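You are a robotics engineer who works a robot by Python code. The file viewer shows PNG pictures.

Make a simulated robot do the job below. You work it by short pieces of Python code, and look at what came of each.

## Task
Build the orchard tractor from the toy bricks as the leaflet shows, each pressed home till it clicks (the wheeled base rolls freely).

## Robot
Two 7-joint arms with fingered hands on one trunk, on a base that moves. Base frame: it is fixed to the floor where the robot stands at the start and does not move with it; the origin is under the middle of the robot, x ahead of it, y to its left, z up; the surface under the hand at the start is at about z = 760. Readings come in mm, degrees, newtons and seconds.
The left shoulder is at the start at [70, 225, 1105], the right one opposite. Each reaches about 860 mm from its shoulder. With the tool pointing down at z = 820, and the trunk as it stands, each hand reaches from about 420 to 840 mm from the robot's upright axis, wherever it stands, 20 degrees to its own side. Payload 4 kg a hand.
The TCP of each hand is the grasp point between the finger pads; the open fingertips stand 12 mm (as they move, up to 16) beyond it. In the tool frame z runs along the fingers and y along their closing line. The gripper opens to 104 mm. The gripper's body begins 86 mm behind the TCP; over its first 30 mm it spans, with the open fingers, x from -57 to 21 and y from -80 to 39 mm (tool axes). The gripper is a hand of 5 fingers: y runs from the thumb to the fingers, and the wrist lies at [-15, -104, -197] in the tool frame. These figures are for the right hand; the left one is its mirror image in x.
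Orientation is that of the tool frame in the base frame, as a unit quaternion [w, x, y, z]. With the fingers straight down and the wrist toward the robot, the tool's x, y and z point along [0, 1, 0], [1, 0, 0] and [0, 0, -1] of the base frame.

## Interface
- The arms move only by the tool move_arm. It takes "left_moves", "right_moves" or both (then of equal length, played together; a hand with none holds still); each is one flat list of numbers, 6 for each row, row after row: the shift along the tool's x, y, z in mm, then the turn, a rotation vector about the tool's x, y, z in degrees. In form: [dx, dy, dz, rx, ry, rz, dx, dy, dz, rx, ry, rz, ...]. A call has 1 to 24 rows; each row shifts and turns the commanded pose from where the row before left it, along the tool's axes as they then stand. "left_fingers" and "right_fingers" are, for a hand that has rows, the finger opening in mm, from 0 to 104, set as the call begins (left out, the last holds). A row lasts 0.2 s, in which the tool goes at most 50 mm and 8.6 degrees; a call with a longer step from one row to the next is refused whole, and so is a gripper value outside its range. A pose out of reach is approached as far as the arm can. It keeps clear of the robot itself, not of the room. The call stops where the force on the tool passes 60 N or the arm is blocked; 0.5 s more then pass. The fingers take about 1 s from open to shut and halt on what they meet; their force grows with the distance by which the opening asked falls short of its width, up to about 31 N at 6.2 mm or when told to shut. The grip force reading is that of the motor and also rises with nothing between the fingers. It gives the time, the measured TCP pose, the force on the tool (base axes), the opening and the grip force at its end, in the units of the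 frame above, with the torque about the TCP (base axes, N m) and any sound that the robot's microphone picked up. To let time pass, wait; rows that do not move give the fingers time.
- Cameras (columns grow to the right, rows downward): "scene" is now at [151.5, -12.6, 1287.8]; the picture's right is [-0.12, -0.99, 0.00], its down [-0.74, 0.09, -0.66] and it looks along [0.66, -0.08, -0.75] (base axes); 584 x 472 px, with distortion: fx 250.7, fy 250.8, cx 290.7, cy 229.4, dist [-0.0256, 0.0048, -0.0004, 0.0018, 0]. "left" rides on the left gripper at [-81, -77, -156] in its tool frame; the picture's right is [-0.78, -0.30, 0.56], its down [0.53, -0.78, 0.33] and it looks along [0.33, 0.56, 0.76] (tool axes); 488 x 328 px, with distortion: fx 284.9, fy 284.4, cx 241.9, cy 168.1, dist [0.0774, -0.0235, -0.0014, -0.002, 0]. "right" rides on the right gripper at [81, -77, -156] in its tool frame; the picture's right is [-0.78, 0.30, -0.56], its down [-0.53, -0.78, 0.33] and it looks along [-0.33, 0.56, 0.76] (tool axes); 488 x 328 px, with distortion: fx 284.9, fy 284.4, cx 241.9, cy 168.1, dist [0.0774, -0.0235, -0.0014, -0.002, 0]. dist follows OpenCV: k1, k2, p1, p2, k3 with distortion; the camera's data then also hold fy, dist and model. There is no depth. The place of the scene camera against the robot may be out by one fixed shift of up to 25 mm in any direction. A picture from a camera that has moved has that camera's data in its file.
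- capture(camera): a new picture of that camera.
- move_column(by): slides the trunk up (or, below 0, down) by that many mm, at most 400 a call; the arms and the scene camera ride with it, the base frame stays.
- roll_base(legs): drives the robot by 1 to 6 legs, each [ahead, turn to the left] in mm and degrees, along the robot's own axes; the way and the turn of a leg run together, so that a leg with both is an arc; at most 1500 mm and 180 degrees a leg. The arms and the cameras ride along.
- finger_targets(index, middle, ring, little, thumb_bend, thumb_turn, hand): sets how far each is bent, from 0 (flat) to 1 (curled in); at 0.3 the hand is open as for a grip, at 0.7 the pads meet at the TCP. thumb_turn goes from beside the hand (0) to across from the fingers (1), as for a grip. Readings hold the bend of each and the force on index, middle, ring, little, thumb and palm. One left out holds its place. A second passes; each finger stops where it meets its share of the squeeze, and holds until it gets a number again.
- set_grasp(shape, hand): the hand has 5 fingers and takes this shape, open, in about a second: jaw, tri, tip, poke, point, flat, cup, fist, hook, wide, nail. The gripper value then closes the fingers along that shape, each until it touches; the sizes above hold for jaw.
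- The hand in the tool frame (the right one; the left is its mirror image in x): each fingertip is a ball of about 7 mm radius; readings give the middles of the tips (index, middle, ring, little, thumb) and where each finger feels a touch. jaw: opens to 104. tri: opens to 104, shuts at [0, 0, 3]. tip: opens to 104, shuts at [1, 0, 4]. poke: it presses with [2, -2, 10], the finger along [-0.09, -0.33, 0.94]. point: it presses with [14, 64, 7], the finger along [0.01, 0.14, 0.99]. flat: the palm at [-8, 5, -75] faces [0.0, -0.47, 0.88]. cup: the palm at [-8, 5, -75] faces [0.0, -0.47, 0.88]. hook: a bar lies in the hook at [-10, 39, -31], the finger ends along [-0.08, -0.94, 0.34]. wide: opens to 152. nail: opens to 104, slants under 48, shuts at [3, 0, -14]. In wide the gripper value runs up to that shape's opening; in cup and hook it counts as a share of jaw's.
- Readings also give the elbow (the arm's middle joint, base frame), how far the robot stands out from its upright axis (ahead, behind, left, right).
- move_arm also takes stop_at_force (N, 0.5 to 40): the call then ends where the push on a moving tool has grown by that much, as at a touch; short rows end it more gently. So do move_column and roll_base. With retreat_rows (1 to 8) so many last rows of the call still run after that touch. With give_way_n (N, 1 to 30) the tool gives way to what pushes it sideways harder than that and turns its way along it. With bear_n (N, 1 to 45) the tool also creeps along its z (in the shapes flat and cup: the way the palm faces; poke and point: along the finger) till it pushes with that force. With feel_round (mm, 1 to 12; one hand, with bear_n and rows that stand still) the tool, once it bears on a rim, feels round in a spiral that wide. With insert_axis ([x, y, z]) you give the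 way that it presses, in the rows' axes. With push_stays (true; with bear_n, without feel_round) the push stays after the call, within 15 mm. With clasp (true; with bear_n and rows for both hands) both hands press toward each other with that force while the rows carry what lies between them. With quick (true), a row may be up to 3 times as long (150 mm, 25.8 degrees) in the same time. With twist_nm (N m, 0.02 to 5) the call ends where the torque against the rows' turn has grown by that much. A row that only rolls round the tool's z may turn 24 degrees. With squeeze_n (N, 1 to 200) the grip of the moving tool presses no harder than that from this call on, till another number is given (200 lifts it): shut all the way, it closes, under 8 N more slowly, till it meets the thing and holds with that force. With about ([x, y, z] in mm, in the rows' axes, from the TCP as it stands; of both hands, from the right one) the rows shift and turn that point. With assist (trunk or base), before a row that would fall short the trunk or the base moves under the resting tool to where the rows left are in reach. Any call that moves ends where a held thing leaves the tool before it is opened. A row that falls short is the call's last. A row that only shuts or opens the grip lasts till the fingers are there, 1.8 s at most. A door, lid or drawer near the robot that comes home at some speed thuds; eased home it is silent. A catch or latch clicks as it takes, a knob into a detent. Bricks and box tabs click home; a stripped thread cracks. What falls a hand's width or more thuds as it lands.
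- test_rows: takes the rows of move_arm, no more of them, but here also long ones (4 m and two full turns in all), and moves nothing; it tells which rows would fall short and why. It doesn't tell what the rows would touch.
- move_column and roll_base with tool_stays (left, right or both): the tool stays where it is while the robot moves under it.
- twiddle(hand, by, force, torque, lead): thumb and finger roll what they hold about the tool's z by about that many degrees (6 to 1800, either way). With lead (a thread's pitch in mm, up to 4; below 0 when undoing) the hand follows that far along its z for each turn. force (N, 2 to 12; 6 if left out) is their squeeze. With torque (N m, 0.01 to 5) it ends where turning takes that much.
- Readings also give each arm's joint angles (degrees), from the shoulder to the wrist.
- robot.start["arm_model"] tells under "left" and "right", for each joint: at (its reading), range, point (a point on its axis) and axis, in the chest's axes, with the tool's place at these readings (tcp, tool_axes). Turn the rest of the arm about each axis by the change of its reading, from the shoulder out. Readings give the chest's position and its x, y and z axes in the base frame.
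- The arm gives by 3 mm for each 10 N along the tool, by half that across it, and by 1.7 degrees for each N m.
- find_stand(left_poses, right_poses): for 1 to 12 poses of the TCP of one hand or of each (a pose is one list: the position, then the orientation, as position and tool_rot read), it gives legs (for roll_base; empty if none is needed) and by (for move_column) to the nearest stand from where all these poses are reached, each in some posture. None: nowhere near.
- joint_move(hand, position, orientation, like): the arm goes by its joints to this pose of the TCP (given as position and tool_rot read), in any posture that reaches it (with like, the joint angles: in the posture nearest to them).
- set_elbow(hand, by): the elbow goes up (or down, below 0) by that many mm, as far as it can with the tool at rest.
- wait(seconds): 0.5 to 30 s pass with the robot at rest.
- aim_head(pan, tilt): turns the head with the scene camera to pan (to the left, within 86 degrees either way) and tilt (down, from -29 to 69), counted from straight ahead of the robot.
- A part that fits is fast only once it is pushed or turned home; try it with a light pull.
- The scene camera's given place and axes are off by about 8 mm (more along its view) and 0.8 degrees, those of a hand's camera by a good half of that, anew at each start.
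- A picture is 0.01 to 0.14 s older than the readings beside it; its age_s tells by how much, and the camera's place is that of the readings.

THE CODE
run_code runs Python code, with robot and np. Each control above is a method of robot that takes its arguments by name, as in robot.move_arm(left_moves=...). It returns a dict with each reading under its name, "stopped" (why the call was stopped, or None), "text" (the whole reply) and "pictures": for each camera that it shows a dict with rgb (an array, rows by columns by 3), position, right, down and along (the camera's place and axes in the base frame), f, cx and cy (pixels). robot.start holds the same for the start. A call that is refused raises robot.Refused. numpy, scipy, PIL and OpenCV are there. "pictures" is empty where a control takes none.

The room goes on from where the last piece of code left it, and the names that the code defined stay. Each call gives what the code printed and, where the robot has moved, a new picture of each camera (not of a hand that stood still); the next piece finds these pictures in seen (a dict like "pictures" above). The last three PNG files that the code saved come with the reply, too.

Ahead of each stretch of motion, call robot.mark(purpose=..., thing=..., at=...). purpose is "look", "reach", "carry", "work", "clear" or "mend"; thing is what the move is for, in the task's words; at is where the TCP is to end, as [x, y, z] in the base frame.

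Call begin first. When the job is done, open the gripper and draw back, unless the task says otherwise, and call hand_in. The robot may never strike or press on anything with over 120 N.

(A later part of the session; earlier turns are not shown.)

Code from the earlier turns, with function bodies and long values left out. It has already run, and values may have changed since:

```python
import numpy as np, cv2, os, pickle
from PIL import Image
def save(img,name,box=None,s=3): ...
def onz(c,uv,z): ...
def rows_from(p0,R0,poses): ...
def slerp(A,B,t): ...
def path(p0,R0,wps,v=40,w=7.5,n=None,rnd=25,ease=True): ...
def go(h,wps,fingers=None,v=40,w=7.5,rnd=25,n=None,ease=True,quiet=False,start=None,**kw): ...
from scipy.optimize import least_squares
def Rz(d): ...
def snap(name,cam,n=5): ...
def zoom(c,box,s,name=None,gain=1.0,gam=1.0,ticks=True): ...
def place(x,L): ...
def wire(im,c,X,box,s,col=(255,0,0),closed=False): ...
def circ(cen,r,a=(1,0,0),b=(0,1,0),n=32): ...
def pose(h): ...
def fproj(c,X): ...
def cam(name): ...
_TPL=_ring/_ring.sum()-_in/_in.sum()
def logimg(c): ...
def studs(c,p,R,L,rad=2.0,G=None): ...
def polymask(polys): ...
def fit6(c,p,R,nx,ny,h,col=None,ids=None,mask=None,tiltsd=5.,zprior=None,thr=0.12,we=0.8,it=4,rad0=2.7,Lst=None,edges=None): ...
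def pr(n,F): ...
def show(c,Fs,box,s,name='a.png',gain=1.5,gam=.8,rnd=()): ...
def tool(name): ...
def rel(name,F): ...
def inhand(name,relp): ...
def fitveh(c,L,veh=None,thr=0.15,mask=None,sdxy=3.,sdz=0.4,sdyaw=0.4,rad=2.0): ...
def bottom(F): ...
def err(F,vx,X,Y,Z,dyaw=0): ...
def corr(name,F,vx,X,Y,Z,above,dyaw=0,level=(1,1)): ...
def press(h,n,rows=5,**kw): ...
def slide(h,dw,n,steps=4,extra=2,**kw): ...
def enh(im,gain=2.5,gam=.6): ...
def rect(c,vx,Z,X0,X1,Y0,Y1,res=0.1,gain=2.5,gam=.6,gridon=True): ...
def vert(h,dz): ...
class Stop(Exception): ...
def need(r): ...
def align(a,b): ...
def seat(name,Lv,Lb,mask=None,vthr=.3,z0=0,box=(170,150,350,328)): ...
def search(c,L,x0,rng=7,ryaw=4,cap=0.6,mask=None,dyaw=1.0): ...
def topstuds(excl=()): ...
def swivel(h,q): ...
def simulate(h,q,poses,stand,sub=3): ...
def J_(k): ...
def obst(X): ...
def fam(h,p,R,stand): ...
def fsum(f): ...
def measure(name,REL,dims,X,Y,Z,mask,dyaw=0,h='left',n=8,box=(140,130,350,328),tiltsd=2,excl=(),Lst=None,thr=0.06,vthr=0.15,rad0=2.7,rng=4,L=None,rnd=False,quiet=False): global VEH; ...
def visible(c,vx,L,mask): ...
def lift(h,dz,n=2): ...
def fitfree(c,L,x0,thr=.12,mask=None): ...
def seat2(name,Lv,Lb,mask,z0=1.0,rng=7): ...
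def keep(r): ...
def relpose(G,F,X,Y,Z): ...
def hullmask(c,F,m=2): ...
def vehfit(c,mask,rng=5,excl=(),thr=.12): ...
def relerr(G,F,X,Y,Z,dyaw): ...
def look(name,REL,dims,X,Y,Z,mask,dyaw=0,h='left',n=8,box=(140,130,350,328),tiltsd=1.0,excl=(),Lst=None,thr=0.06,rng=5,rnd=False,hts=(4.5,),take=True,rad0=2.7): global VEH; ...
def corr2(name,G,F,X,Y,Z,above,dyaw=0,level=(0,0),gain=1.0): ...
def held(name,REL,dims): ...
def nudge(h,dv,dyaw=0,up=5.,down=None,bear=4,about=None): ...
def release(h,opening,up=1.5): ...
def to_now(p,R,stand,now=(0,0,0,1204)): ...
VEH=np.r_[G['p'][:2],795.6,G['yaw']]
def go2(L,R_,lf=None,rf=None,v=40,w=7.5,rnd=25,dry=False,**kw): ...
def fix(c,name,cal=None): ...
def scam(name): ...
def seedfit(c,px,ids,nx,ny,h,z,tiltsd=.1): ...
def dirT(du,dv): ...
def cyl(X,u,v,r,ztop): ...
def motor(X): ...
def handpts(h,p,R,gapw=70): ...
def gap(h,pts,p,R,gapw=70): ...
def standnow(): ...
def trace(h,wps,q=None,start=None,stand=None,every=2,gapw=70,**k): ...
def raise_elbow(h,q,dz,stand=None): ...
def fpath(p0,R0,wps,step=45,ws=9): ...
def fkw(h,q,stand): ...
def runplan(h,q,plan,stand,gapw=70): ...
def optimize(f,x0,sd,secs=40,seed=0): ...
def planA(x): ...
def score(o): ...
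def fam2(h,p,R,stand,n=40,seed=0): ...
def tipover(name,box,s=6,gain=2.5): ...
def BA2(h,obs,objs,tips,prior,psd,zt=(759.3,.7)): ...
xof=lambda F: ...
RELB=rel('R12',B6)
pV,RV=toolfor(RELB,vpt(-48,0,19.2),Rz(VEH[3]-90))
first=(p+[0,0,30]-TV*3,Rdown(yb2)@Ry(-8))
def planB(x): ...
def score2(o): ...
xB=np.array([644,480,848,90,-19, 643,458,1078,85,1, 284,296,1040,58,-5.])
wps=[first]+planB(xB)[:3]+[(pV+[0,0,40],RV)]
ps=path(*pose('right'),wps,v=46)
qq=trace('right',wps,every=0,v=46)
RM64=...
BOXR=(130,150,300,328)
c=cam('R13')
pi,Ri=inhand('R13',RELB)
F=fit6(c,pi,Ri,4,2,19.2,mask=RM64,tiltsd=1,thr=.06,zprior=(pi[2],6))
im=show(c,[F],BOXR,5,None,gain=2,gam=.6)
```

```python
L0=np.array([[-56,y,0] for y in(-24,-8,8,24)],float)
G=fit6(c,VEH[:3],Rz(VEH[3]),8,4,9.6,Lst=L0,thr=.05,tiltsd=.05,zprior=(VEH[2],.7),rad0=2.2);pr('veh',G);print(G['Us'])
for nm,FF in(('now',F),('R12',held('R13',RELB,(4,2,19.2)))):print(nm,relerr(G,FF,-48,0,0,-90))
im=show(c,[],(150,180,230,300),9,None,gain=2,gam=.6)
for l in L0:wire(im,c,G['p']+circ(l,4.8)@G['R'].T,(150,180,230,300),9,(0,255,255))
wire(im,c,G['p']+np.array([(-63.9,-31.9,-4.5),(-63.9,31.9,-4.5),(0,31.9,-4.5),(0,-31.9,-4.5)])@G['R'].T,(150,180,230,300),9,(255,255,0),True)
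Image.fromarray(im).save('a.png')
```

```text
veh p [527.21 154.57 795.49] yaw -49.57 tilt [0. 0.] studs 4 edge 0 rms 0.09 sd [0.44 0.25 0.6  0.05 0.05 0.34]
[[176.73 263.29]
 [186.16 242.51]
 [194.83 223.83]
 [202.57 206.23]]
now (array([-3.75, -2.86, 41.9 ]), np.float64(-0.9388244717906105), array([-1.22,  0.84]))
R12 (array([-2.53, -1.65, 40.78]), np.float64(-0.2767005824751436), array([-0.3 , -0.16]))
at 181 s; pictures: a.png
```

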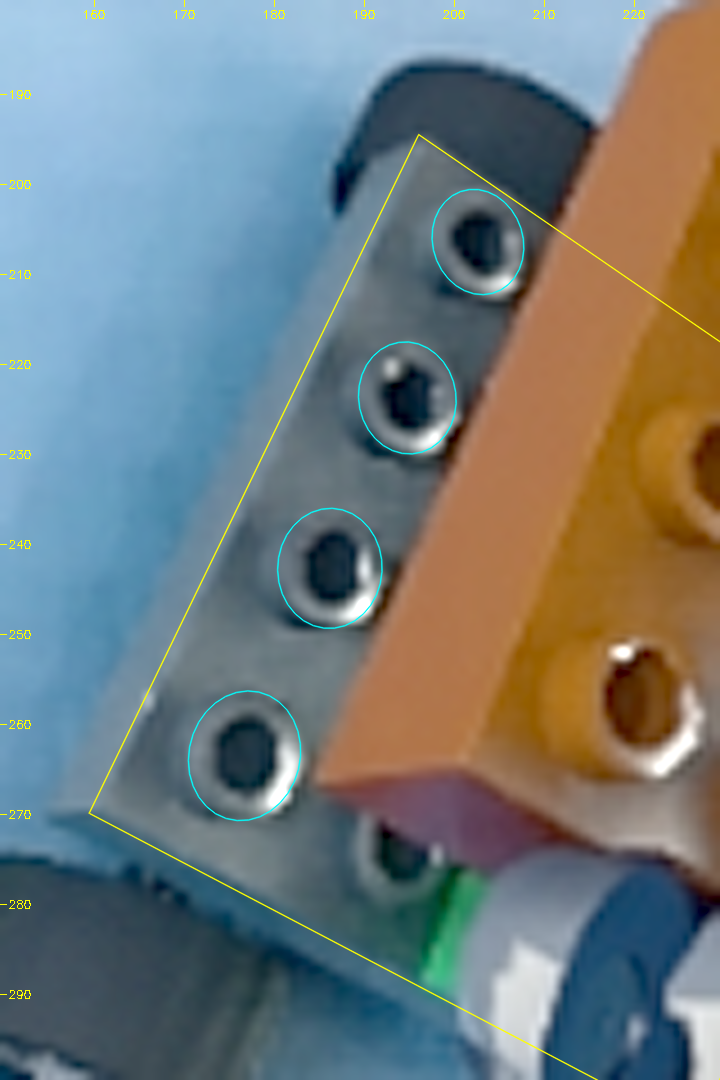

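```python
VEH=np.r_[G['p'][:2],VEH[2],G['yaw']]
r13=rel('R13',F);RELB2=((RELB[0]+r13[0])/2,slerp(RELB[1],r13[1],.4));print(RELB2)
Fh=held('R13',RELB2,(4,2,19.2));print(relerr(G,Fh,-48,0,0,-90))
s,t=corr2('R13',G,Fh,-48.4,0,0,8,dyaw=-90,level=(.5,.5))
r=need(go('right',[(t[0]+[0,0,12],t[1]),t],v=14,start=s,rnd=5))
c=snap('R14','right',8);c=cam('R14');pi,Ri=inhand('R14',RELB2)
F=fit6(c,pi,Ri,4,2,19.2,mask=RM64,tiltsd=1,thr=.06,zprior=(pi[2],6));pr('brown',F);print(rel('R14',F))
im=show(c,[F],BOXR,6,None,gain=1.6,gam=.7)
for l in topstuds():
    if l[0]>-30:wire(im,c,place(VEH,circ(l,4.8)),BOXR,6,(0,255,255))
wire(im,c,place(VEH,np.array([(-63.9,-31.9,-4.5),(-63.9,31.9,-4.5),(0,31.9,-4.5),(0,-31.9,-4.5)])),BOXR,6,(255,255,0),True)
Image.fromarray(im).save('a.png');zoom(c,BOXR,6,'b.png',gain=1.6,gam=.7);print(relerr(G,held('R14',RELB2,(4,2,19.2)),-48,0,0,-90))
```

```text
(array([ 0.8 ,  0.05, -7.47]), array([[ 0.02, -1.  , -0.07],
       [-1.  , -0.02,  0.01],
       [-0.01,  0.07, -1.  ]]))
(array([-3.18, -2.21, 41.34]), np.float64(-0.5396091299895147), array([-0.67,  0.23]))
t 182.6 stopped: None | base [236.8, -257.2, 40.6] chest z 1296.2
  right [496.3, 190.4, 812.5] [0.036, 0.408, 0.912, -0.012] F [0.6, -0.2, -0.9] T [0.02, 0.0, -0.01] gap 53.7 grip 22.6 ff [11.0, 10.8, 0.0, 0.0, 21.8, 0.1] J [49.8, -14.9, -93.2, 57.9, 13.7, -75.4, 85.5]
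  >> right joints allow a turn about the tool's z of: [0.0, -70.0]
brown p [495.62 191.92 819.01] yaw -139.51 tilt [-0.58  0.91] studs 8 edge 0 rms 0.22 sd [0.83 0.16 1.01 0.65 0.68 0.4 ]
(array([ 0.61,  0.42, -6.66]), array([[ 0.02, -1.  , -0.06],
       [-1.  , -0.02,  0.01],
       [-0.01,  0.06, -1.  ]]))
(array([-1.04, -0.23,  5.1 ]), np.float64(-0.05722738778109715), array([-0.3 ,  0.06]))
at 183 s; pictures: scene, right, a.png, b.png
```

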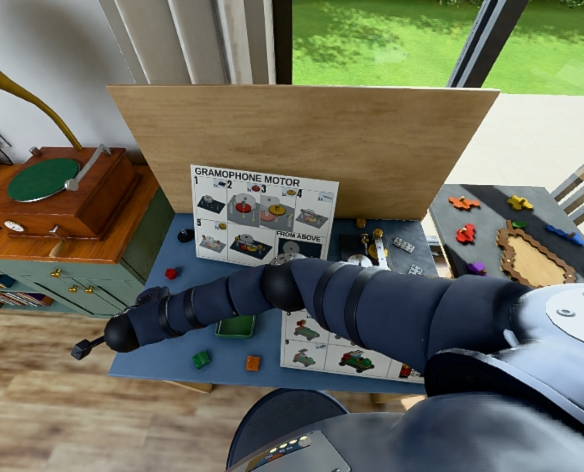

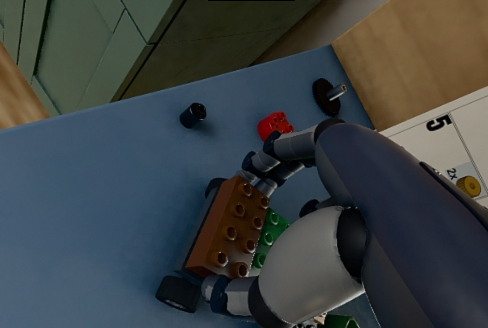

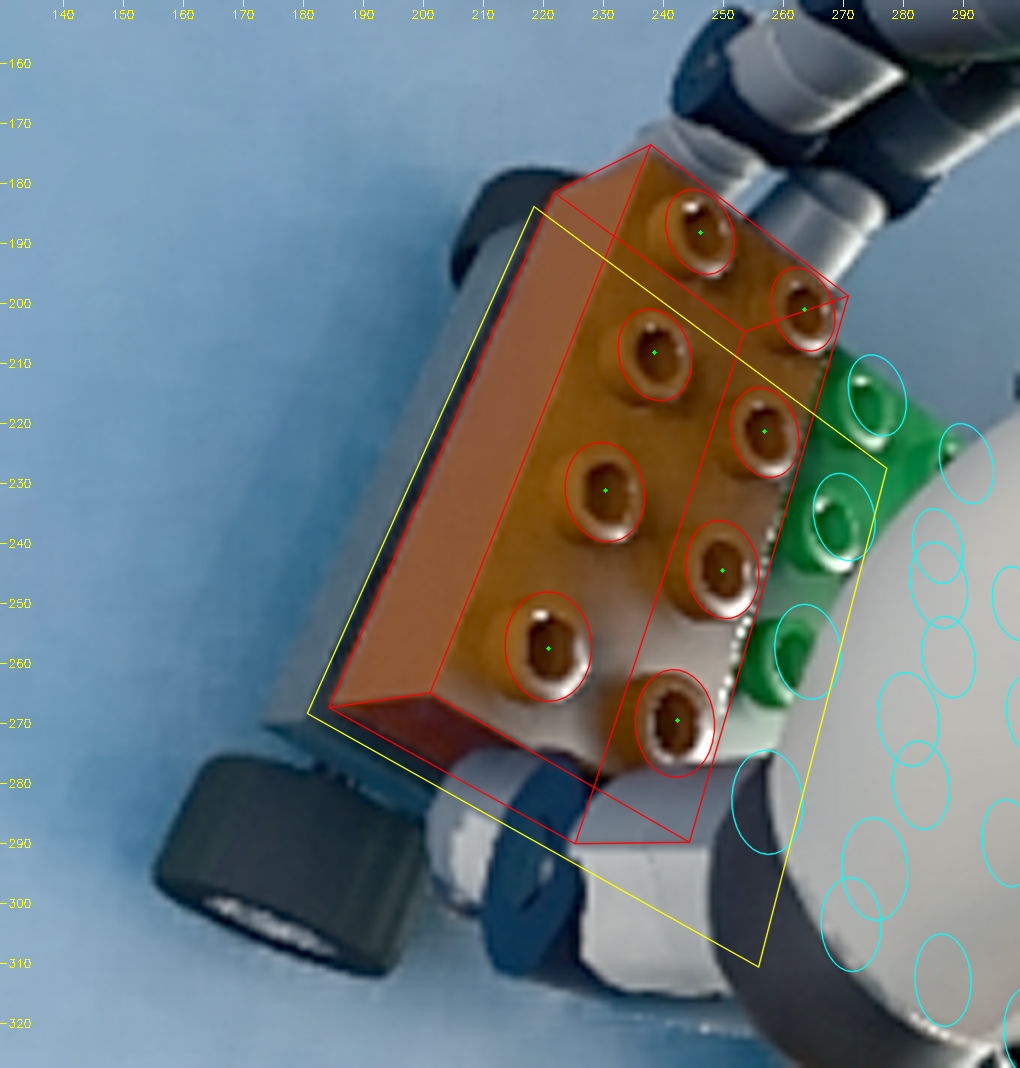

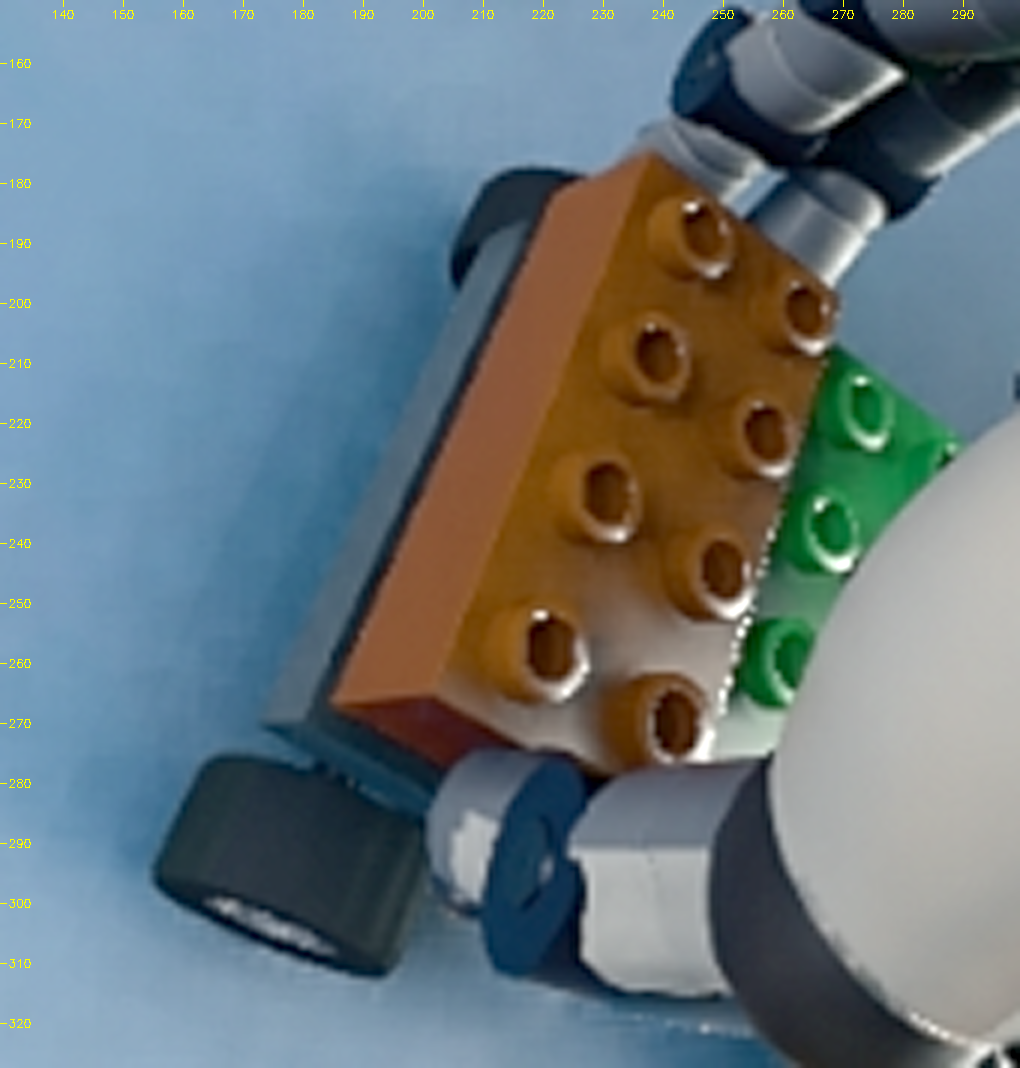

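```python
def look2(name,REL,dims,X,Y,Z,mask,Lv,dyaw=0,h='right',n=8,box=None,hts=(4.5,0),take=True,Lst=None,thr=.05,rnd=False,s=6,gain=1.6,ysd=.15,rad0=2.5):
    """vehicle fitted from few given studs (yaw and height held), brick from its studs"""
    global VEH
    box=BOXR if box is None else box
    if take:snap(name,h,n=n)
    c=cam(name);pi,Ri=inhand(name,REL);Lv=np.array(Lv,float)
    F=fit6(c,pi,Ri,*dims,mask=mask,tiltsd=1,Lst=Lst,thr=thr,zprior=(pi[2],3))
    so=studs(c,VEH[:3],Rz(VEH[3]),Lv,rad0);ok=[i for i,(u,sc) in enumerate(so) if u is not None and sc>thr];Us=np.array([so[i][0] for i in ok]);Ls=Lv[ok]
    m=Ls.mean(0);c0=place(VEH,[m])[0]
    def vx(x): yw=VEH[3]+x[2];return np.r_[c0+[x[0],x[1],0]-Rz(yw)@m,yw]
    sl=least_squares(lambda x:np.r_[((fproj(c,place(vx(x),Ls))-Us)/.25).ravel(),x[2]/ysd],np.zeros(3),loss='soft_l1');x=vx(sl.x)
    G=dict(p=x[:3],R=Rz(x[3]),yaw=x[3]);print('veh',x,'moved',Rz(-x[3])@np.r_[sl.x[:2],0],'n',len(ok),'res',(sl.fun[:-1]*.25).round(1))
    e=relerr(G,F,X,Y,Z,dyaw);print('FREE',e[0],'yaw %.2f'%e[1],'tilt',e[2],'n',F['ns'],'rms %.2f'%F['rs'],'| by hand pose',relerr(G,dict(F,p=pi,R=Ri),X,Y,Z,dyaw)[0]);Fs={}
    for ht in hts:
        q=G['p']+G['R']@[X,Y,Z+dims[2]+ht]
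        Fh=fit6(c,F['p'],G['R']@Rz(dyaw+e[1]),*dims,mask=mask,tiltsd=0.5,Lst=Lst,thr=thr,rad0=2.0,zprior=(q[2],0.05),it=2);Fs[ht]=Fh
        eh=relerr(G,Fh,X,Y,Z,dyaw);print('  if at %.1f:'%ht,eh[0],'yaw %.2f'%eh[1],'tilt',eh[2],'rms %.2f'%Fh['rs'])
    im=show(c,[F],box,s,None,gain=gain,gam=.7,rnd=(0,) if rnd else ())
    for l in Lv:wire(im,c,place(x,circ(l,4.8)),box,s,(0,255,255))
    for u in Us:cv2.circle(im,tuple(np.round((u-box[:2]+.5)*s).astype(int).tolist()),2,(0,255,0),-1)
    wire(im,c,place(x,np.array([(-63.9,-31.9,-4.5),(-63.9,31.9,-4.5),(63.9,31.9,-4.5),(63.9,-31.9,-4.5)])),box,s,(255,255,0),True)
    Image.fromarray(im).save('a.png');VEH=x;return F,G,Fs
LG=[(-24,24,19.2),(-24,8,19.2)]
F,G,Fs=look2('R14',RELB2,(4,2,19.2),-48,0,0,RM64,LG,dyaw=-90,take=False,hts=(7,5))
```

```text
code129:9: RuntimeWarning: Mean of empty slice.
  m=Ls.mean(0);c0=place(VEH,[m])[0]
numpy/_core/_methods.py:136: RuntimeWarning: invalid value encountered in divide
  ret = um.true_divide(
Traceback (most recent call last):
  File "code129", line 24, in <module>
    F,G,Fs=look2('R14',RELB2,(4,2,19.2),-48,0,0,RM64,LG,dyaw=-90,take=False,hts=(7,5))
           ~~~~~^^^^^^^^^^^^^^^^^^^^^^^^^^^^^^^^^^^^^^^^^^^^^^^^^^^^^^^^^^^^^^^^^^^^^^
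  File "code129", line 11, in look2
    sl=least_squares(lambda x:np.r_[((fproj(c,place(vx(x),Ls))-Us)/.25).ravel(),x[2]/ysd],np.zeros(3),loss='soft_l1');x=vx(sl.x)
  File "code129", line 11, in <lambda>
    sl=least_squares(lambda x:np.r_[((fproj(c,place(vx(x),Ls))-Us)/.25).ravel(),x[2]/ysd],np.zeros(3),loss='soft_l1');x=vx(sl.x)
                                      ~~~~~~~~~~~~~~~~~~~~~~~~^~~
ValueError: operands could not be broadcast together with shapes (0,2) (0,)
at 183 s; pictures: none, as the robot has not moved
```

```python
print(studs(c,VEH[:3],Rz(VEH[3]),np.array(LG),2.7))
print(_TPL.shape, np.round(_TPL[_TPL.shape[0]//2]*1000).astype(int))
zoom(c,(235,190,300,275),12,'a.png',gain=1.6,gam=.7)
```

```text
[(None, 0), (None, 0)]
(39, 39) [ 0  0  2  2  2  2  2  0  0  0 -3 -3 -3 -3 -3 -3 -3 -3 -3 -3 -3 -3 -3 -3 -3 -3 -3 -3 -3  0  0  0  2  2  2  2  2  0  0]
at 183 s; pictures: a.png
```

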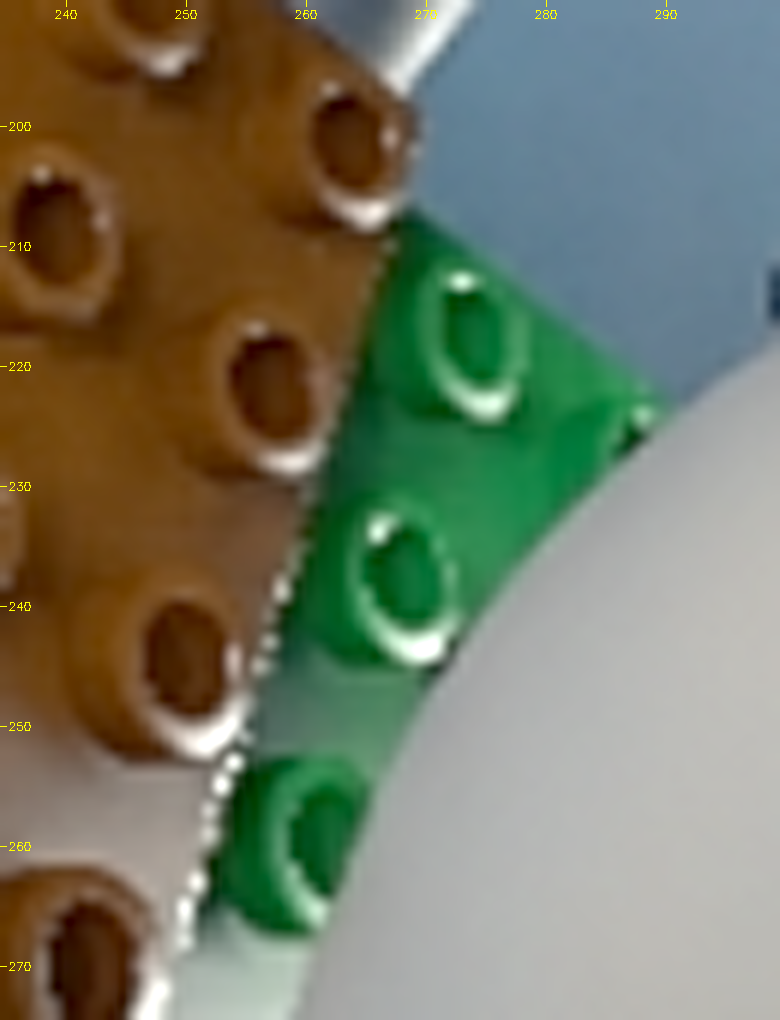

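```python
logimg0=logimg
def loglum(c):
    g=np.asarray(c['rgb']).astype(np.float32)@np.array([.3,.5,.2],np.float32); return np.log(g+12)
logimg=loglum
print(studs(c,VEH[:3],Rz(VEH[3]),np.array(LG),2.7))
F,G,Fs=look2('R14',RELB2,(4,2,19.2),-48,0,0,RM64,LG,dyaw=-90,take=False,hts=(7,5));print(rel('R14',F))
```

```text
[(None, 0), (None, 0)]
Traceback (most recent call last):
  File "code131", line 6, in <module>
    F,G,Fs=look2('R14',RELB2,(4,2,19.2),-48,0,0,RM64,LG,dyaw=-90,take=False,hts=(7,5));print(rel('R14',F))
           ~~~~~^^^^^^^^^^^^^^^^^^^^^^^^^^^^^^^^^^^^^^^^^^^^^^^^^^^^^^^^^^^^^^^^^^^^^^
  File "code129", line 11, in look2
    sl=least_squares(lambda x:np.r_[((fproj(c,place(vx(x),Ls))-Us)/.25).ravel(),x[2]/ysd],np.zeros(3),loss='soft_l1');x=vx(sl.x)
  File "code129", line 11, in <lambda>
    sl=least_squares(lambda x:np.r_[((fproj(c,place(vx(x),Ls))-Us)/.25).ravel(),x[2]/ysd],np.zeros(3),loss='soft_l1');x=vx(sl.x)
                                      ~~~~~~~~~~~~~~~~~~~~~~~~^~~
ValueError: operands could not be broadcast together with shapes (0,2) (0,)
at 183 s; pictures: none, as the robot has not moved
```

```python
Rv=Rz(VEH[3])
for u in [(273.6,218.2),(268,238),(262,259.3)]:
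    print((onz(c,[u],VEH[2]+19.2)[0]-VEH[:3])@Rv)
Fb=fit6(c,pi,Ri,4,2,19.2,mask=RM64,tiltsd=1,thr=.05,zprior=(pi[2],3));pr('b',Fb);print(rel('R14',Fb),relerr(dict(p=VEH[:3],R=Rv),Fb,-48,0,0,-90))
zoom(c,(165,235,225,295),14,'a.png',gain=2.2,gam=.7);zoom(c,(195,165,255,225),14,'b.png',gain=2.2,gam=.7)
print(fproj(c,place(VEH,np.array([(-63.9,-31.9,-4.5),(-63.9,31.9,-4.5),(-63.9,-31.9,-14.1)]))))
print(tool('R13'),tool('R14'))
```

```text
[-25.1   20.92  19.2 ]
[-25.24   5.47  19.2 ]
[-25.38  -9.57  19.2 ]
b p [495.78 191.79 818.9 ] yaw -139.60 tilt [-0.56  0.92] studs 8 edge 0 rms 0.19 sd [0.67 0.14 0.82 0.64 0.62 0.4 ]
(array([ 0.42,  0.45, -6.53]), array([[ 0.02, -1.  , -0.06],
       [-1.  , -0.02,  0.01],
       [-0.01,  0.06, -1.  ]])) (array([-0.28,  0.14,  4.1 ]), np.float64(-0.032010747921333405), array([-1.07,  0.17]))
[[180.65 268.33]
 [218.42 183.84]
 [173.27 269.2 ]]
(array([493.15, 191.28, 848.65]), array([[-0.66,  0.75,  0.06],
       [ 0.75,  0.66, -0.06],
       [-0.08,  0.  , -1.  ]])) (array([496.09, 190.84, 812.41]), array([[-0.66,  0.75,  0.06],
       [ 0.74,  0.67, -0.05],
       [-0.08,  0.01, -1.  ]]))
at 183 s; pictures: a.png, b.png
```

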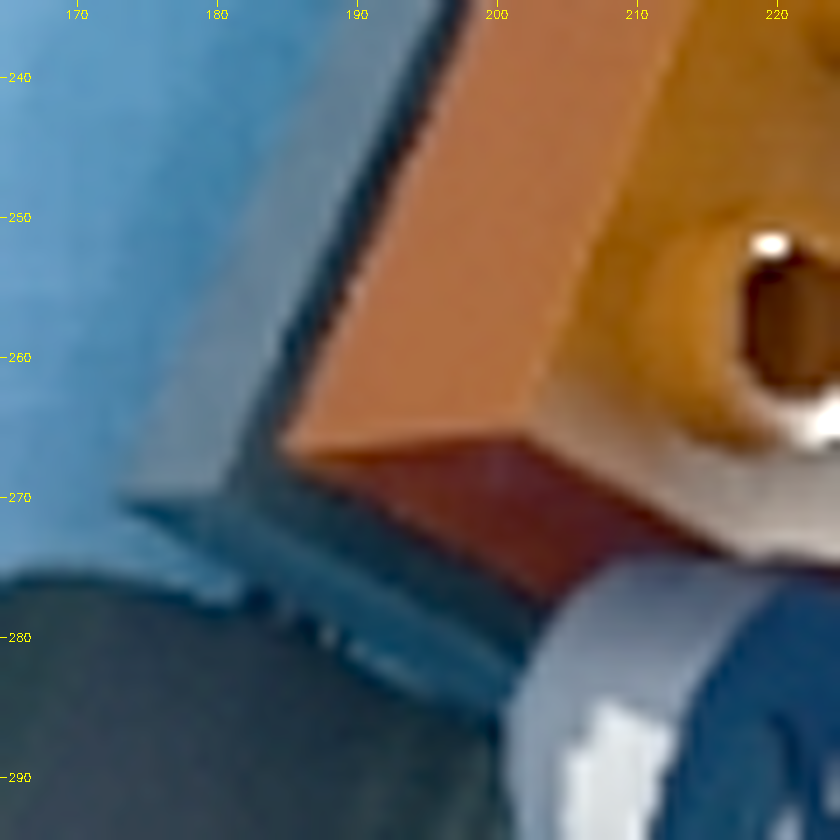

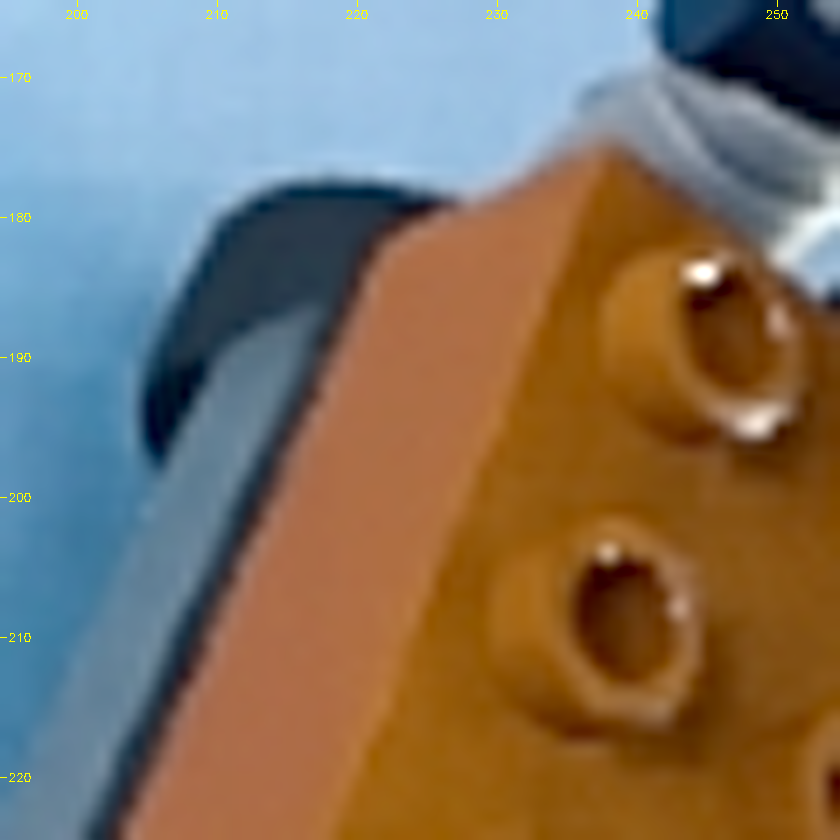

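```python
zd=VEH[2]-4.5
for ht in(4.5,5.5,6.5,7.5):
    d=[((onz(c,[a],zd+ht)[0]-onz(c,[b],zd)[0])@Rv)[:2] for a,b in(((184.3,266.7),(180.3,270)),((221.7,182),(217.5,185.8)))]
    print(ht,np.round(d,2).tolist())
V0=VEH.copy();VEH=np.r_[VEH[:3]+Rv@[-1,-2.4,0],VEH[3]]
F,G,Fs=look2('R14',RELB2,(4,2,19.2),-48,0,0,RM64,LG,dyaw=-90,take=False,hts=(4.5,5.5,6.5,7.5))
```

```text
4.5 [[-0.56, 1.49], [-0.22, 1.85]]
5.5 [[-1.02, 1.22], [-0.68, 1.18]]
6.5 [[-1.48, 0.94], [-1.14, 0.52]]
7.5 [[-1.94, 0.67], [-1.6, -0.15]]
veh [524.86 153.83 795.6  -49.57] moved [0.04 0.12 0.  ] n 2 res [ 0.  -0.1 -0.   0.1]
FREE [0.68 2.41 4.1 ] yaw -0.03 tilt [-1.07  0.17] n 8 rms 0.19 | by hand pose [-0.08  2.05  5.  ]
  if at 4.5: [0.18 2.16 4.5 ] yaw 0.00 tilt [-0.49  0.22] rms 0.21
  if at 5.5: [-0.48  1.53  5.5 ] yaw -0.13 tilt [-0.4  0.5] rms 0.27
  if at 6.5: [-1.14  0.83  6.49] yaw -0.30 tilt [-0.35  0.89] rms 0.35
  if at 7.5: [-1.87  0.14  7.5 ] yaw -0.52 tilt [-0.13  1.28] rms 0.47
at 183 s; pictures: a.png
```

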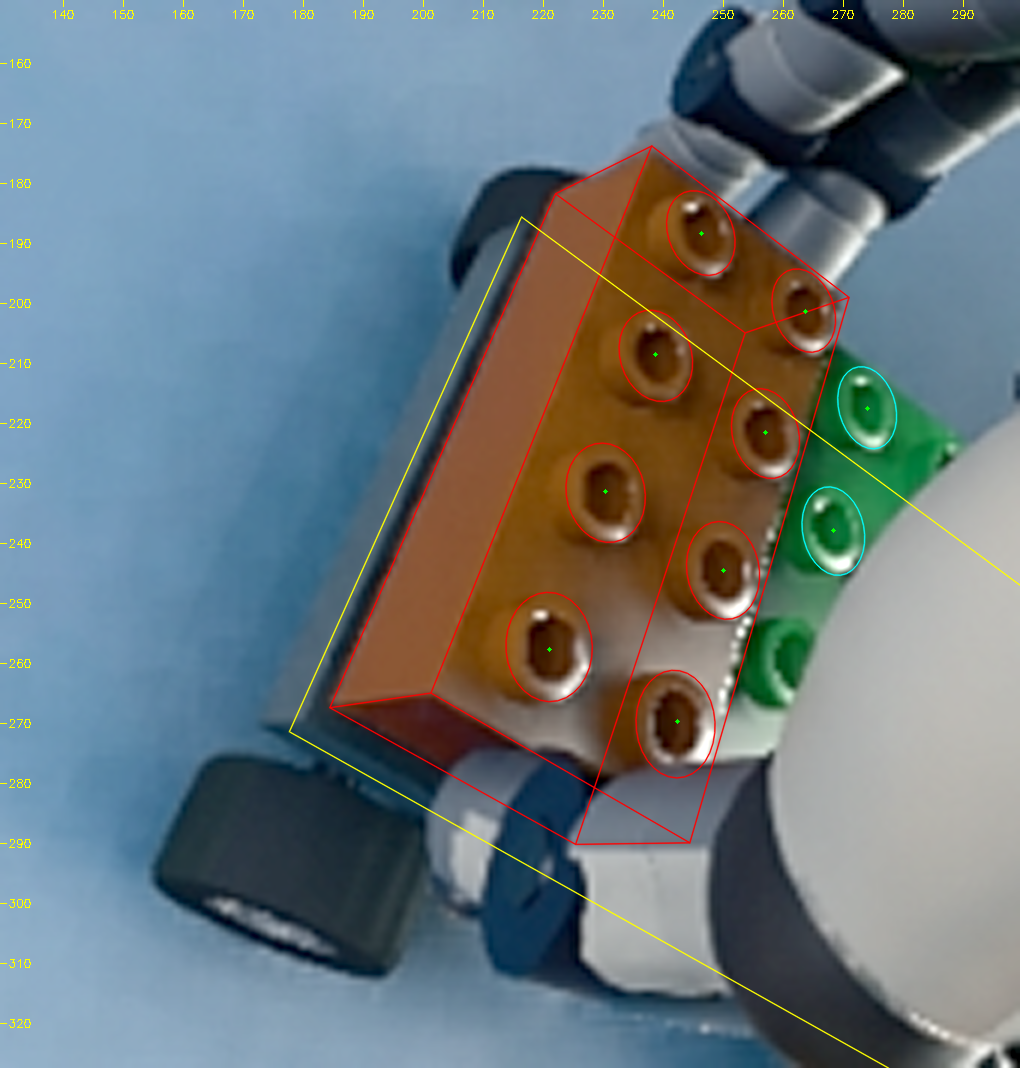

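```python
p,R=pose('right');z0=p[2]
robot.mark(purpose='work',thing='brown 2x4 brick: seat and press home',at=[float(k) for k in pV])
d=Rv@[0.8,-1.1,0]
r=need(keep(robot.move_arm(right_moves=rows_from(p,R,[(p+d,R)]))))
r=need(press('right',4,rows=4));print(pose('right')[0]-p)
F,G,Fs=look2('R15',RELB2,(4,2,19.2),-48,0,0,RM64,LG,dyaw=-90,hts=(4.5,2.5,1));zoom(cam('R15'),(165,165,295,295),7,'b.png',gain=2,gam=.7);
```

```text
t 184.1 stopped: None | base [236.8, -257.2, 40.6] chest z 1296.2
  right [496.1, 189.4, 811.7] [0.035, 0.408, 0.912, -0.012] F [0.7, -0.3, 4.8] T [-0.08, 0.02, 0.01] gap 53.2 grip 21.9 ff [10.3, 11.8, 0.0, 0.0, 22.1, 0.0] J [49.5, -14.8, -93.2, 58.0, 13.4, -75.2, 85.6]
  >> right joints allow a turn about the tool's z of: [0.0, -70.0]
[[9.3, 36.6, 4.1], [-8.9, 36.9, 4.0], [-24.9, -4.4, -66.3], [-36.4, -4.6, -71.3], [-1.4, -35.9, 2.6]] [[9.2, 31.6, 4.1], [-8.6, 32.2, 3.7], None, None, [-1.4, -31.4, 3.6]]
[ 0.82 -1.54 -1.12]
Traceback (most recent call last):
  File "code134", line 6, in <module>
    F,G,Fs=look2('R15',RELB2,(4,2,19.2),-48,0,0,RM64,LG,dyaw=-90,hts=(4.5,2.5,1));zoom(cam('R15'),(165,165,295,295),7,'b.png',gain=2,gam=.7);
           ~~~~~^^^^^^^^^^^^^^^^^^^^^^^^^^^^^^^^^^^^^^^^^^^^^^^^^^^^^^^^^^^^^^^^^
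  File "code129", line 11, in look2
    sl=least_squares(lambda x:np.r_[((fproj(c,place(vx(x),Ls))-Us)/.25).ravel(),x[2]/ysd],np.zeros(3),loss='soft_l1');x=vx(sl.x)
  File "code129", line 11, in <lambda>
    sl=least_squares(lambda x:np.r_[((fproj(c,place(vx(x),Ls))-Us)/.25).ravel(),x[2]/ysd],np.zeros(3),loss='soft_l1');x=vx(sl.x)
                                      ~~~~~~~~~~~~~~~~~~~~~~~~^~~
ValueError: operands could not be broadcast together with shapes (0,2) (0,)
at 184 s; pictures: scene
```

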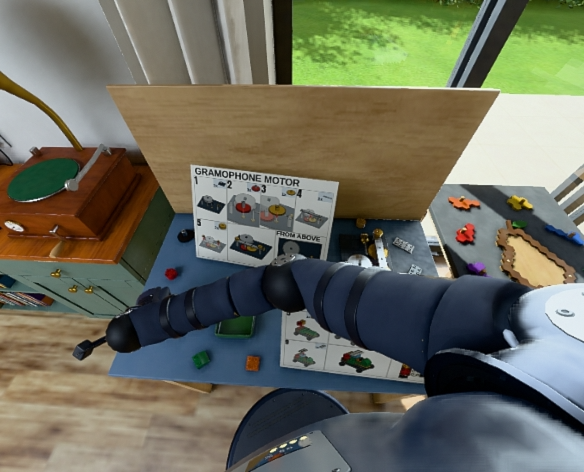

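```python
c=cam('R15');zoom(c,(165,165,295,295),7,'b.png',gain=2,gam=.7)
x_,sc=search(c,np.array(LG),VEH,rng=6,ryaw=0);print((x_[:3]-VEH[:3])@Rv,sc);VEH=x_
F,G,Fs=look2('R15',RELB2,(4,2,19.2),-48,0,0,RM64,LG,dyaw=-90,hts=(4.5,2.5,1),take=False)
```

```text
[3.5 1.  0. ] 1.1854327
veh [528.02 151.72 795.6  -49.57] moved [0.16 0.04 0.  ] n 2 res [ 0.1  0.  -0.1 -0. ]
FREE [-0.4   0.86  3.55] yaw 1.66 tilt [-1.48  0.33] n 8 rms 0.13 | by hand pose [-2.07  0.64  3.88]
  if at 4.5: [-1.25  0.2   4.5 ] yaw 1.47 tilt [-0.93  0.71] rms 0.19
  if at 2.5: [0.02 1.64 2.51] yaw 2.04 tilt [-0.88 -0.29] rms 0.19
  if at 1.0: [1.15 2.77 1.02] yaw 2.51 tilt [-1.3  -1.12] rms 0.29
at 184 s; pictures: b.png, a.png
```

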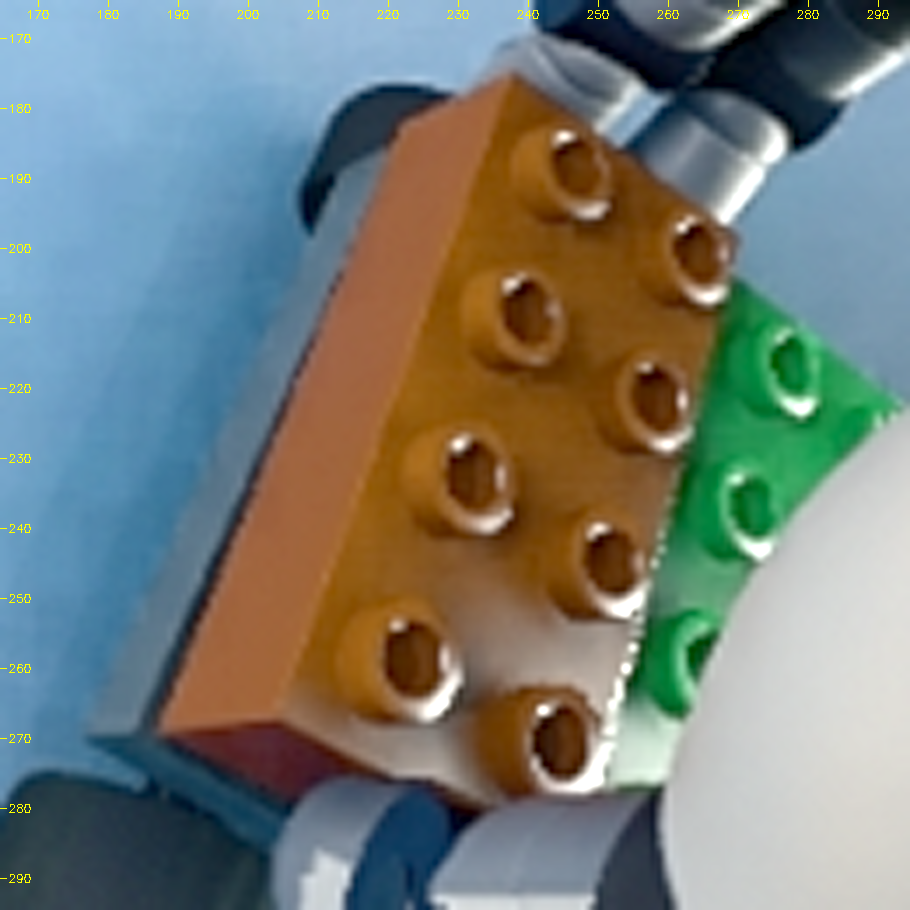

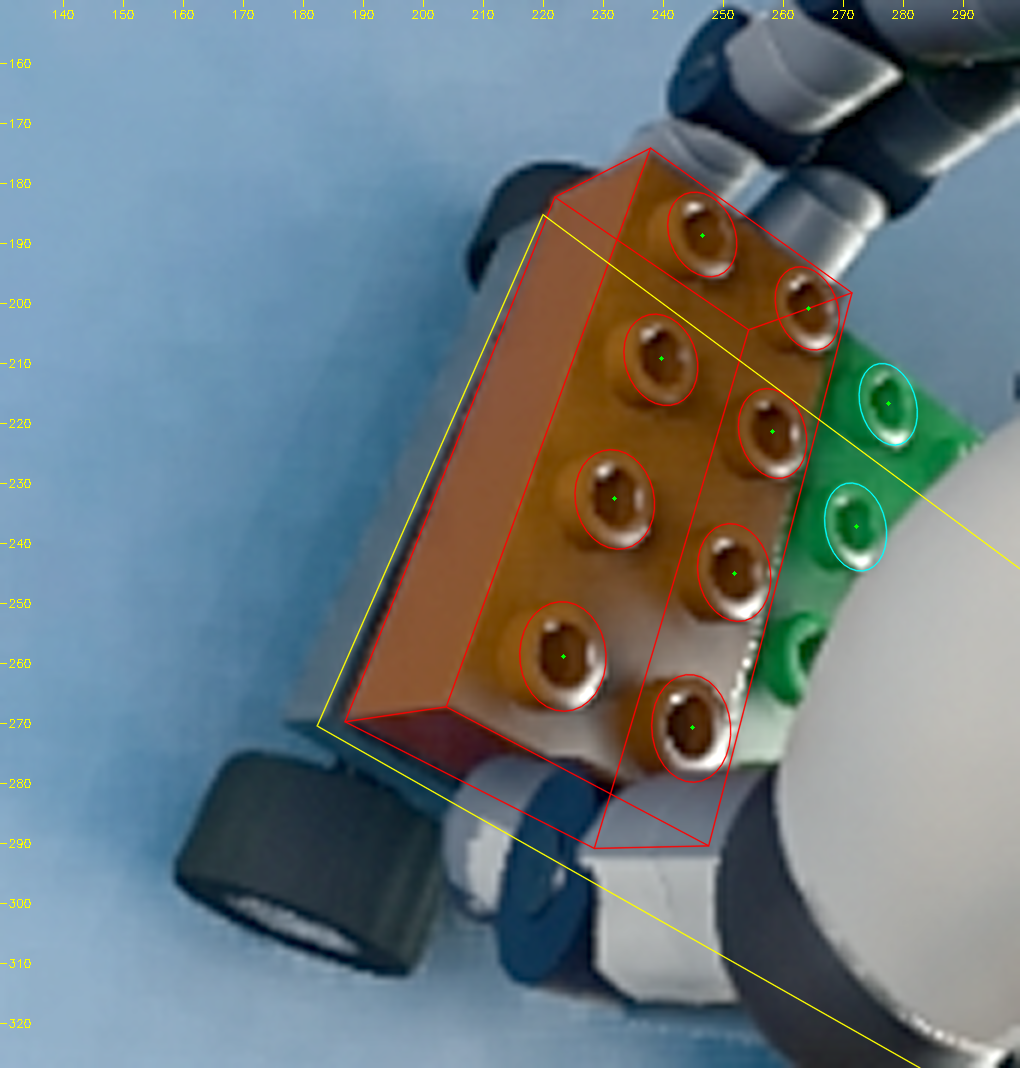

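```python
def mv(h,steps,**kw):
    """small steps in vehicle axes: (dX,dY,dz[,dyaw]) per row"""
    p,R=pose(h);Rv=Rz(VEH[3]);ps=[];q,Q=p.copy(),R.copy()
    for s in steps:
        q=q+Rv@np.array(s[:3],float);Q=Rz(s[3] if len(s)>3 else 0)@Q;ps.append((q.copy(),Q.copy()))
    r=need(keep(robot.move_arm(**{h+'_moves':rows_from(p,R,ps)},**kw)));print('moved',Rv.T@(pose(h)[0]-p),'F',r[h+'_wrist_force'],'thumb',r[h+'_fingertips'][4]);return r
def look3(name,*a,rng=5,**k):
    global VEH
    h=k.get('h','right')
    if k.get('take',True):snap(name,h,n=8)
    x_,sc=search(cam(name),np.array(a[6]),VEH,rng=rng,ryaw=0);print('search',(x_[:3]-VEH[:3])@Rz(VEH[3]),round(float(sc),2));VEH=x_;k['take']=False
    return look2(name,*a,**k)
mv('right',[(0,0,2),(0,0,1.5),(.6,0,0),(.6,0,0),(.5,0,0)])
F,G,Fs=look3('R16',RELB2,(4,2,19.2),-48,0,0,RM64,LG,dyaw=-90,hts=(5.5,6.5,7.5));print(rel('R16',F))
```

```text
moved [-0.87  0.64  1.24] F [-0.2, -0.8, -0.3] thumb [-0.1, -35.7, 3.5]
search [-1.5  1.   0. ] 1.13
veh [527.87 153.41 795.6  -49.58] moved [ 0.11 -0.01  0.  ] n 2 res [-0.  -0.1  0.   0.1]
FREE [-0.09  0.41  4.56] yaw 1.38 tilt [-1.31  0.27] n 8 rms 0.15 | by hand pose [-1.52  0.29  5.12]
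  if at 5.5: [-0.91 -0.26  5.5 ] yaw 1.17 tilt [-0.8   0.67] rms 0.22
  if at 6.5: [-1.52 -0.96  6.5 ] yaw 0.92 tilt [-0.86  1.07] rms 0.30
  if at 7.5: [-2.19 -1.64  7.5 ] yaw 0.69 tilt [-0.78  1.47] rms 0.40
(array([-0.17,  0.25, -6.83]), array([[-0.  , -1.  , -0.05],
       [-1.  ,  0.  ,  0.01],
       [-0.01,  0.05, -1.  ]]))
at 185 s; pictures: scene, a.png
```

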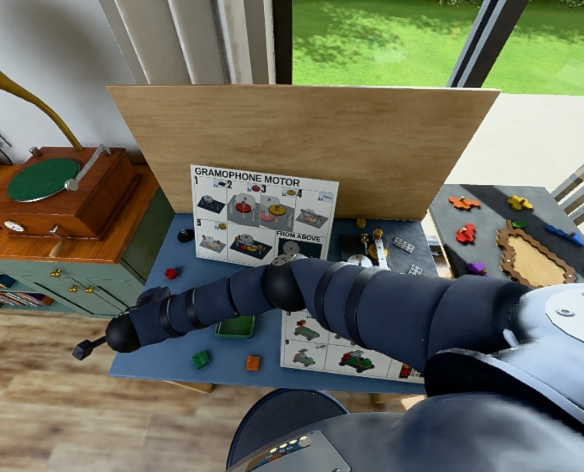

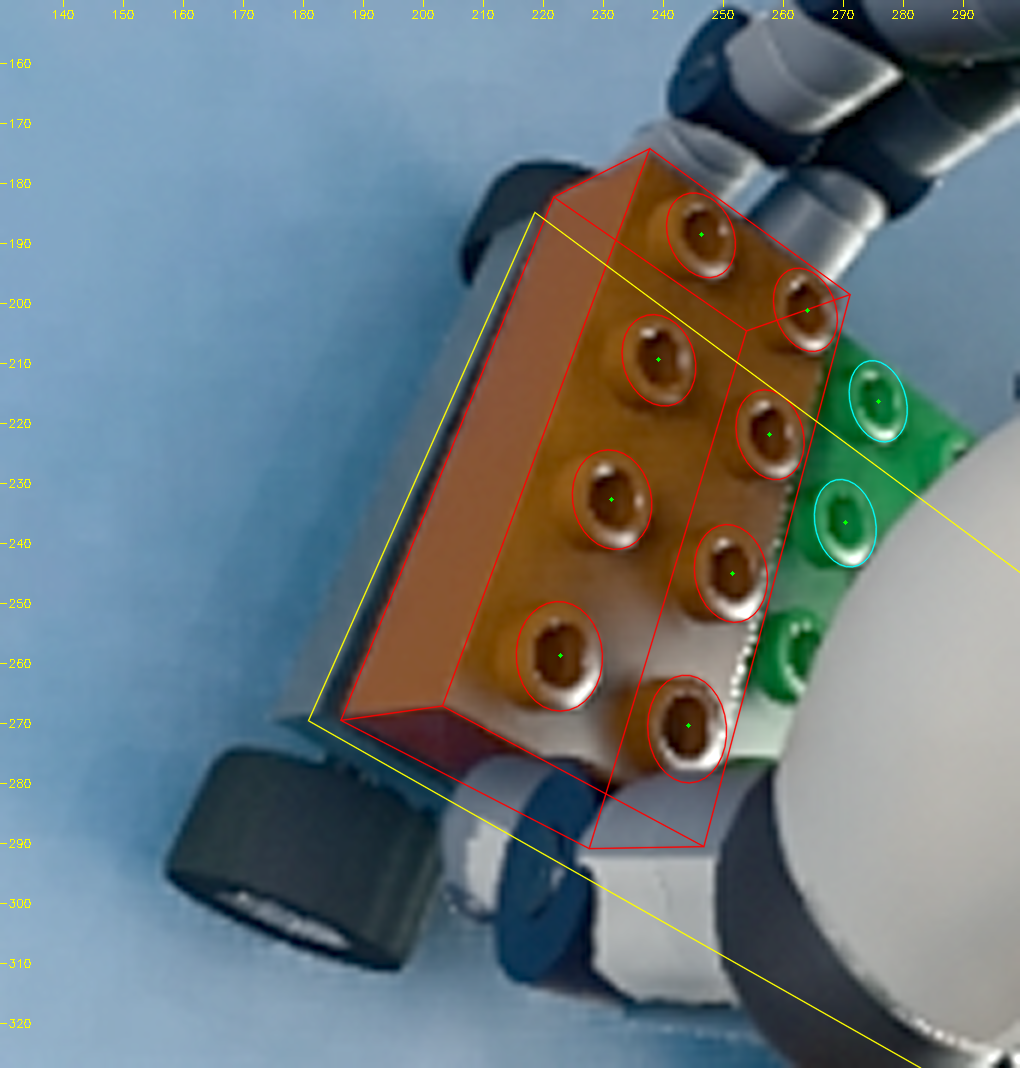

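```python
RELB2=rel('R16',F)
mv('right',[(.3,0.1,.6,-.7),(.4,0,0,-.6),(.2,0,-.8),(0,0,-.8)])
p=pose('right')[0];r=need(press('right',4,rows=4));print(pose('right')[0]-p)
F,G,Fs=look3('R17',RELB2,(4,2,19.2),-48,0,0,RM64,LG,dyaw=-90,hts=(4.5,2.5,1))
```

```text
moved [ 2.33 -2.62  0.89] F [-0.4, 0.7, 0.1] thumb [-0.1, -35.7, 3.5]
t 188.4 stopped: None | base [236.8, -257.2, 40.6] chest z 1296.2
  right [496.8, 187.3, 811.3] [0.036, 0.419, 0.907, -0.013] F [0.7, -0.3, 5.0] T [0.0, 0.01, -0.03] gap 53.2 grip 21.8 ff [10.6, 11.2, 0.0, 0.0, 21.9, 0.1] J [49.1, -14.8, -92.8, 58.1, 12.9, -76.4, 86.6]
  >> right joints allow a turn about the tool's z of: [0.0, -70.0]
[[9.3, 36.6, 4.1], [-8.9, 36.9, 4.0], [-24.9, -4.4, -66.3], [-36.4, -4.6, -71.3], [-0.1, -35.7, 3.5]] [[8.9, 31.9, 4.5], [-9.6, 32.3, 3.5], None, None, [0.0, -31.7, 2.8]]
[ 0.59 -0.18 -1.58]
search [ 2.  -0.5  0. ] 1.19
veh [528.63 151.49 795.6  -49.58] moved [-0.04 -0.17  0.  ] n 2 res [ 0.  -0.1 -0.   0.1]
FREE [ 0.78 -1.19  4.12] yaw -0.23 tilt [-1.66  0.29] n 8 rms 0.12 | by hand pose [ 0.81 -1.22  3.88]
  if at 4.5: [ 0.16 -1.42  4.5 ] yaw -0.24 tilt [-0.76  0.37] rms 0.16
  if at 2.5: [1.54 0.01 2.51] yaw 0.34 tilt [-0.94 -0.72] rms 0.24
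  if at 1.0: [2.76 1.11 1.03] yaw 0.81 tilt [-1.47 -1.56] rms 0.36
at 189 s; pictures: scene, a.png
```

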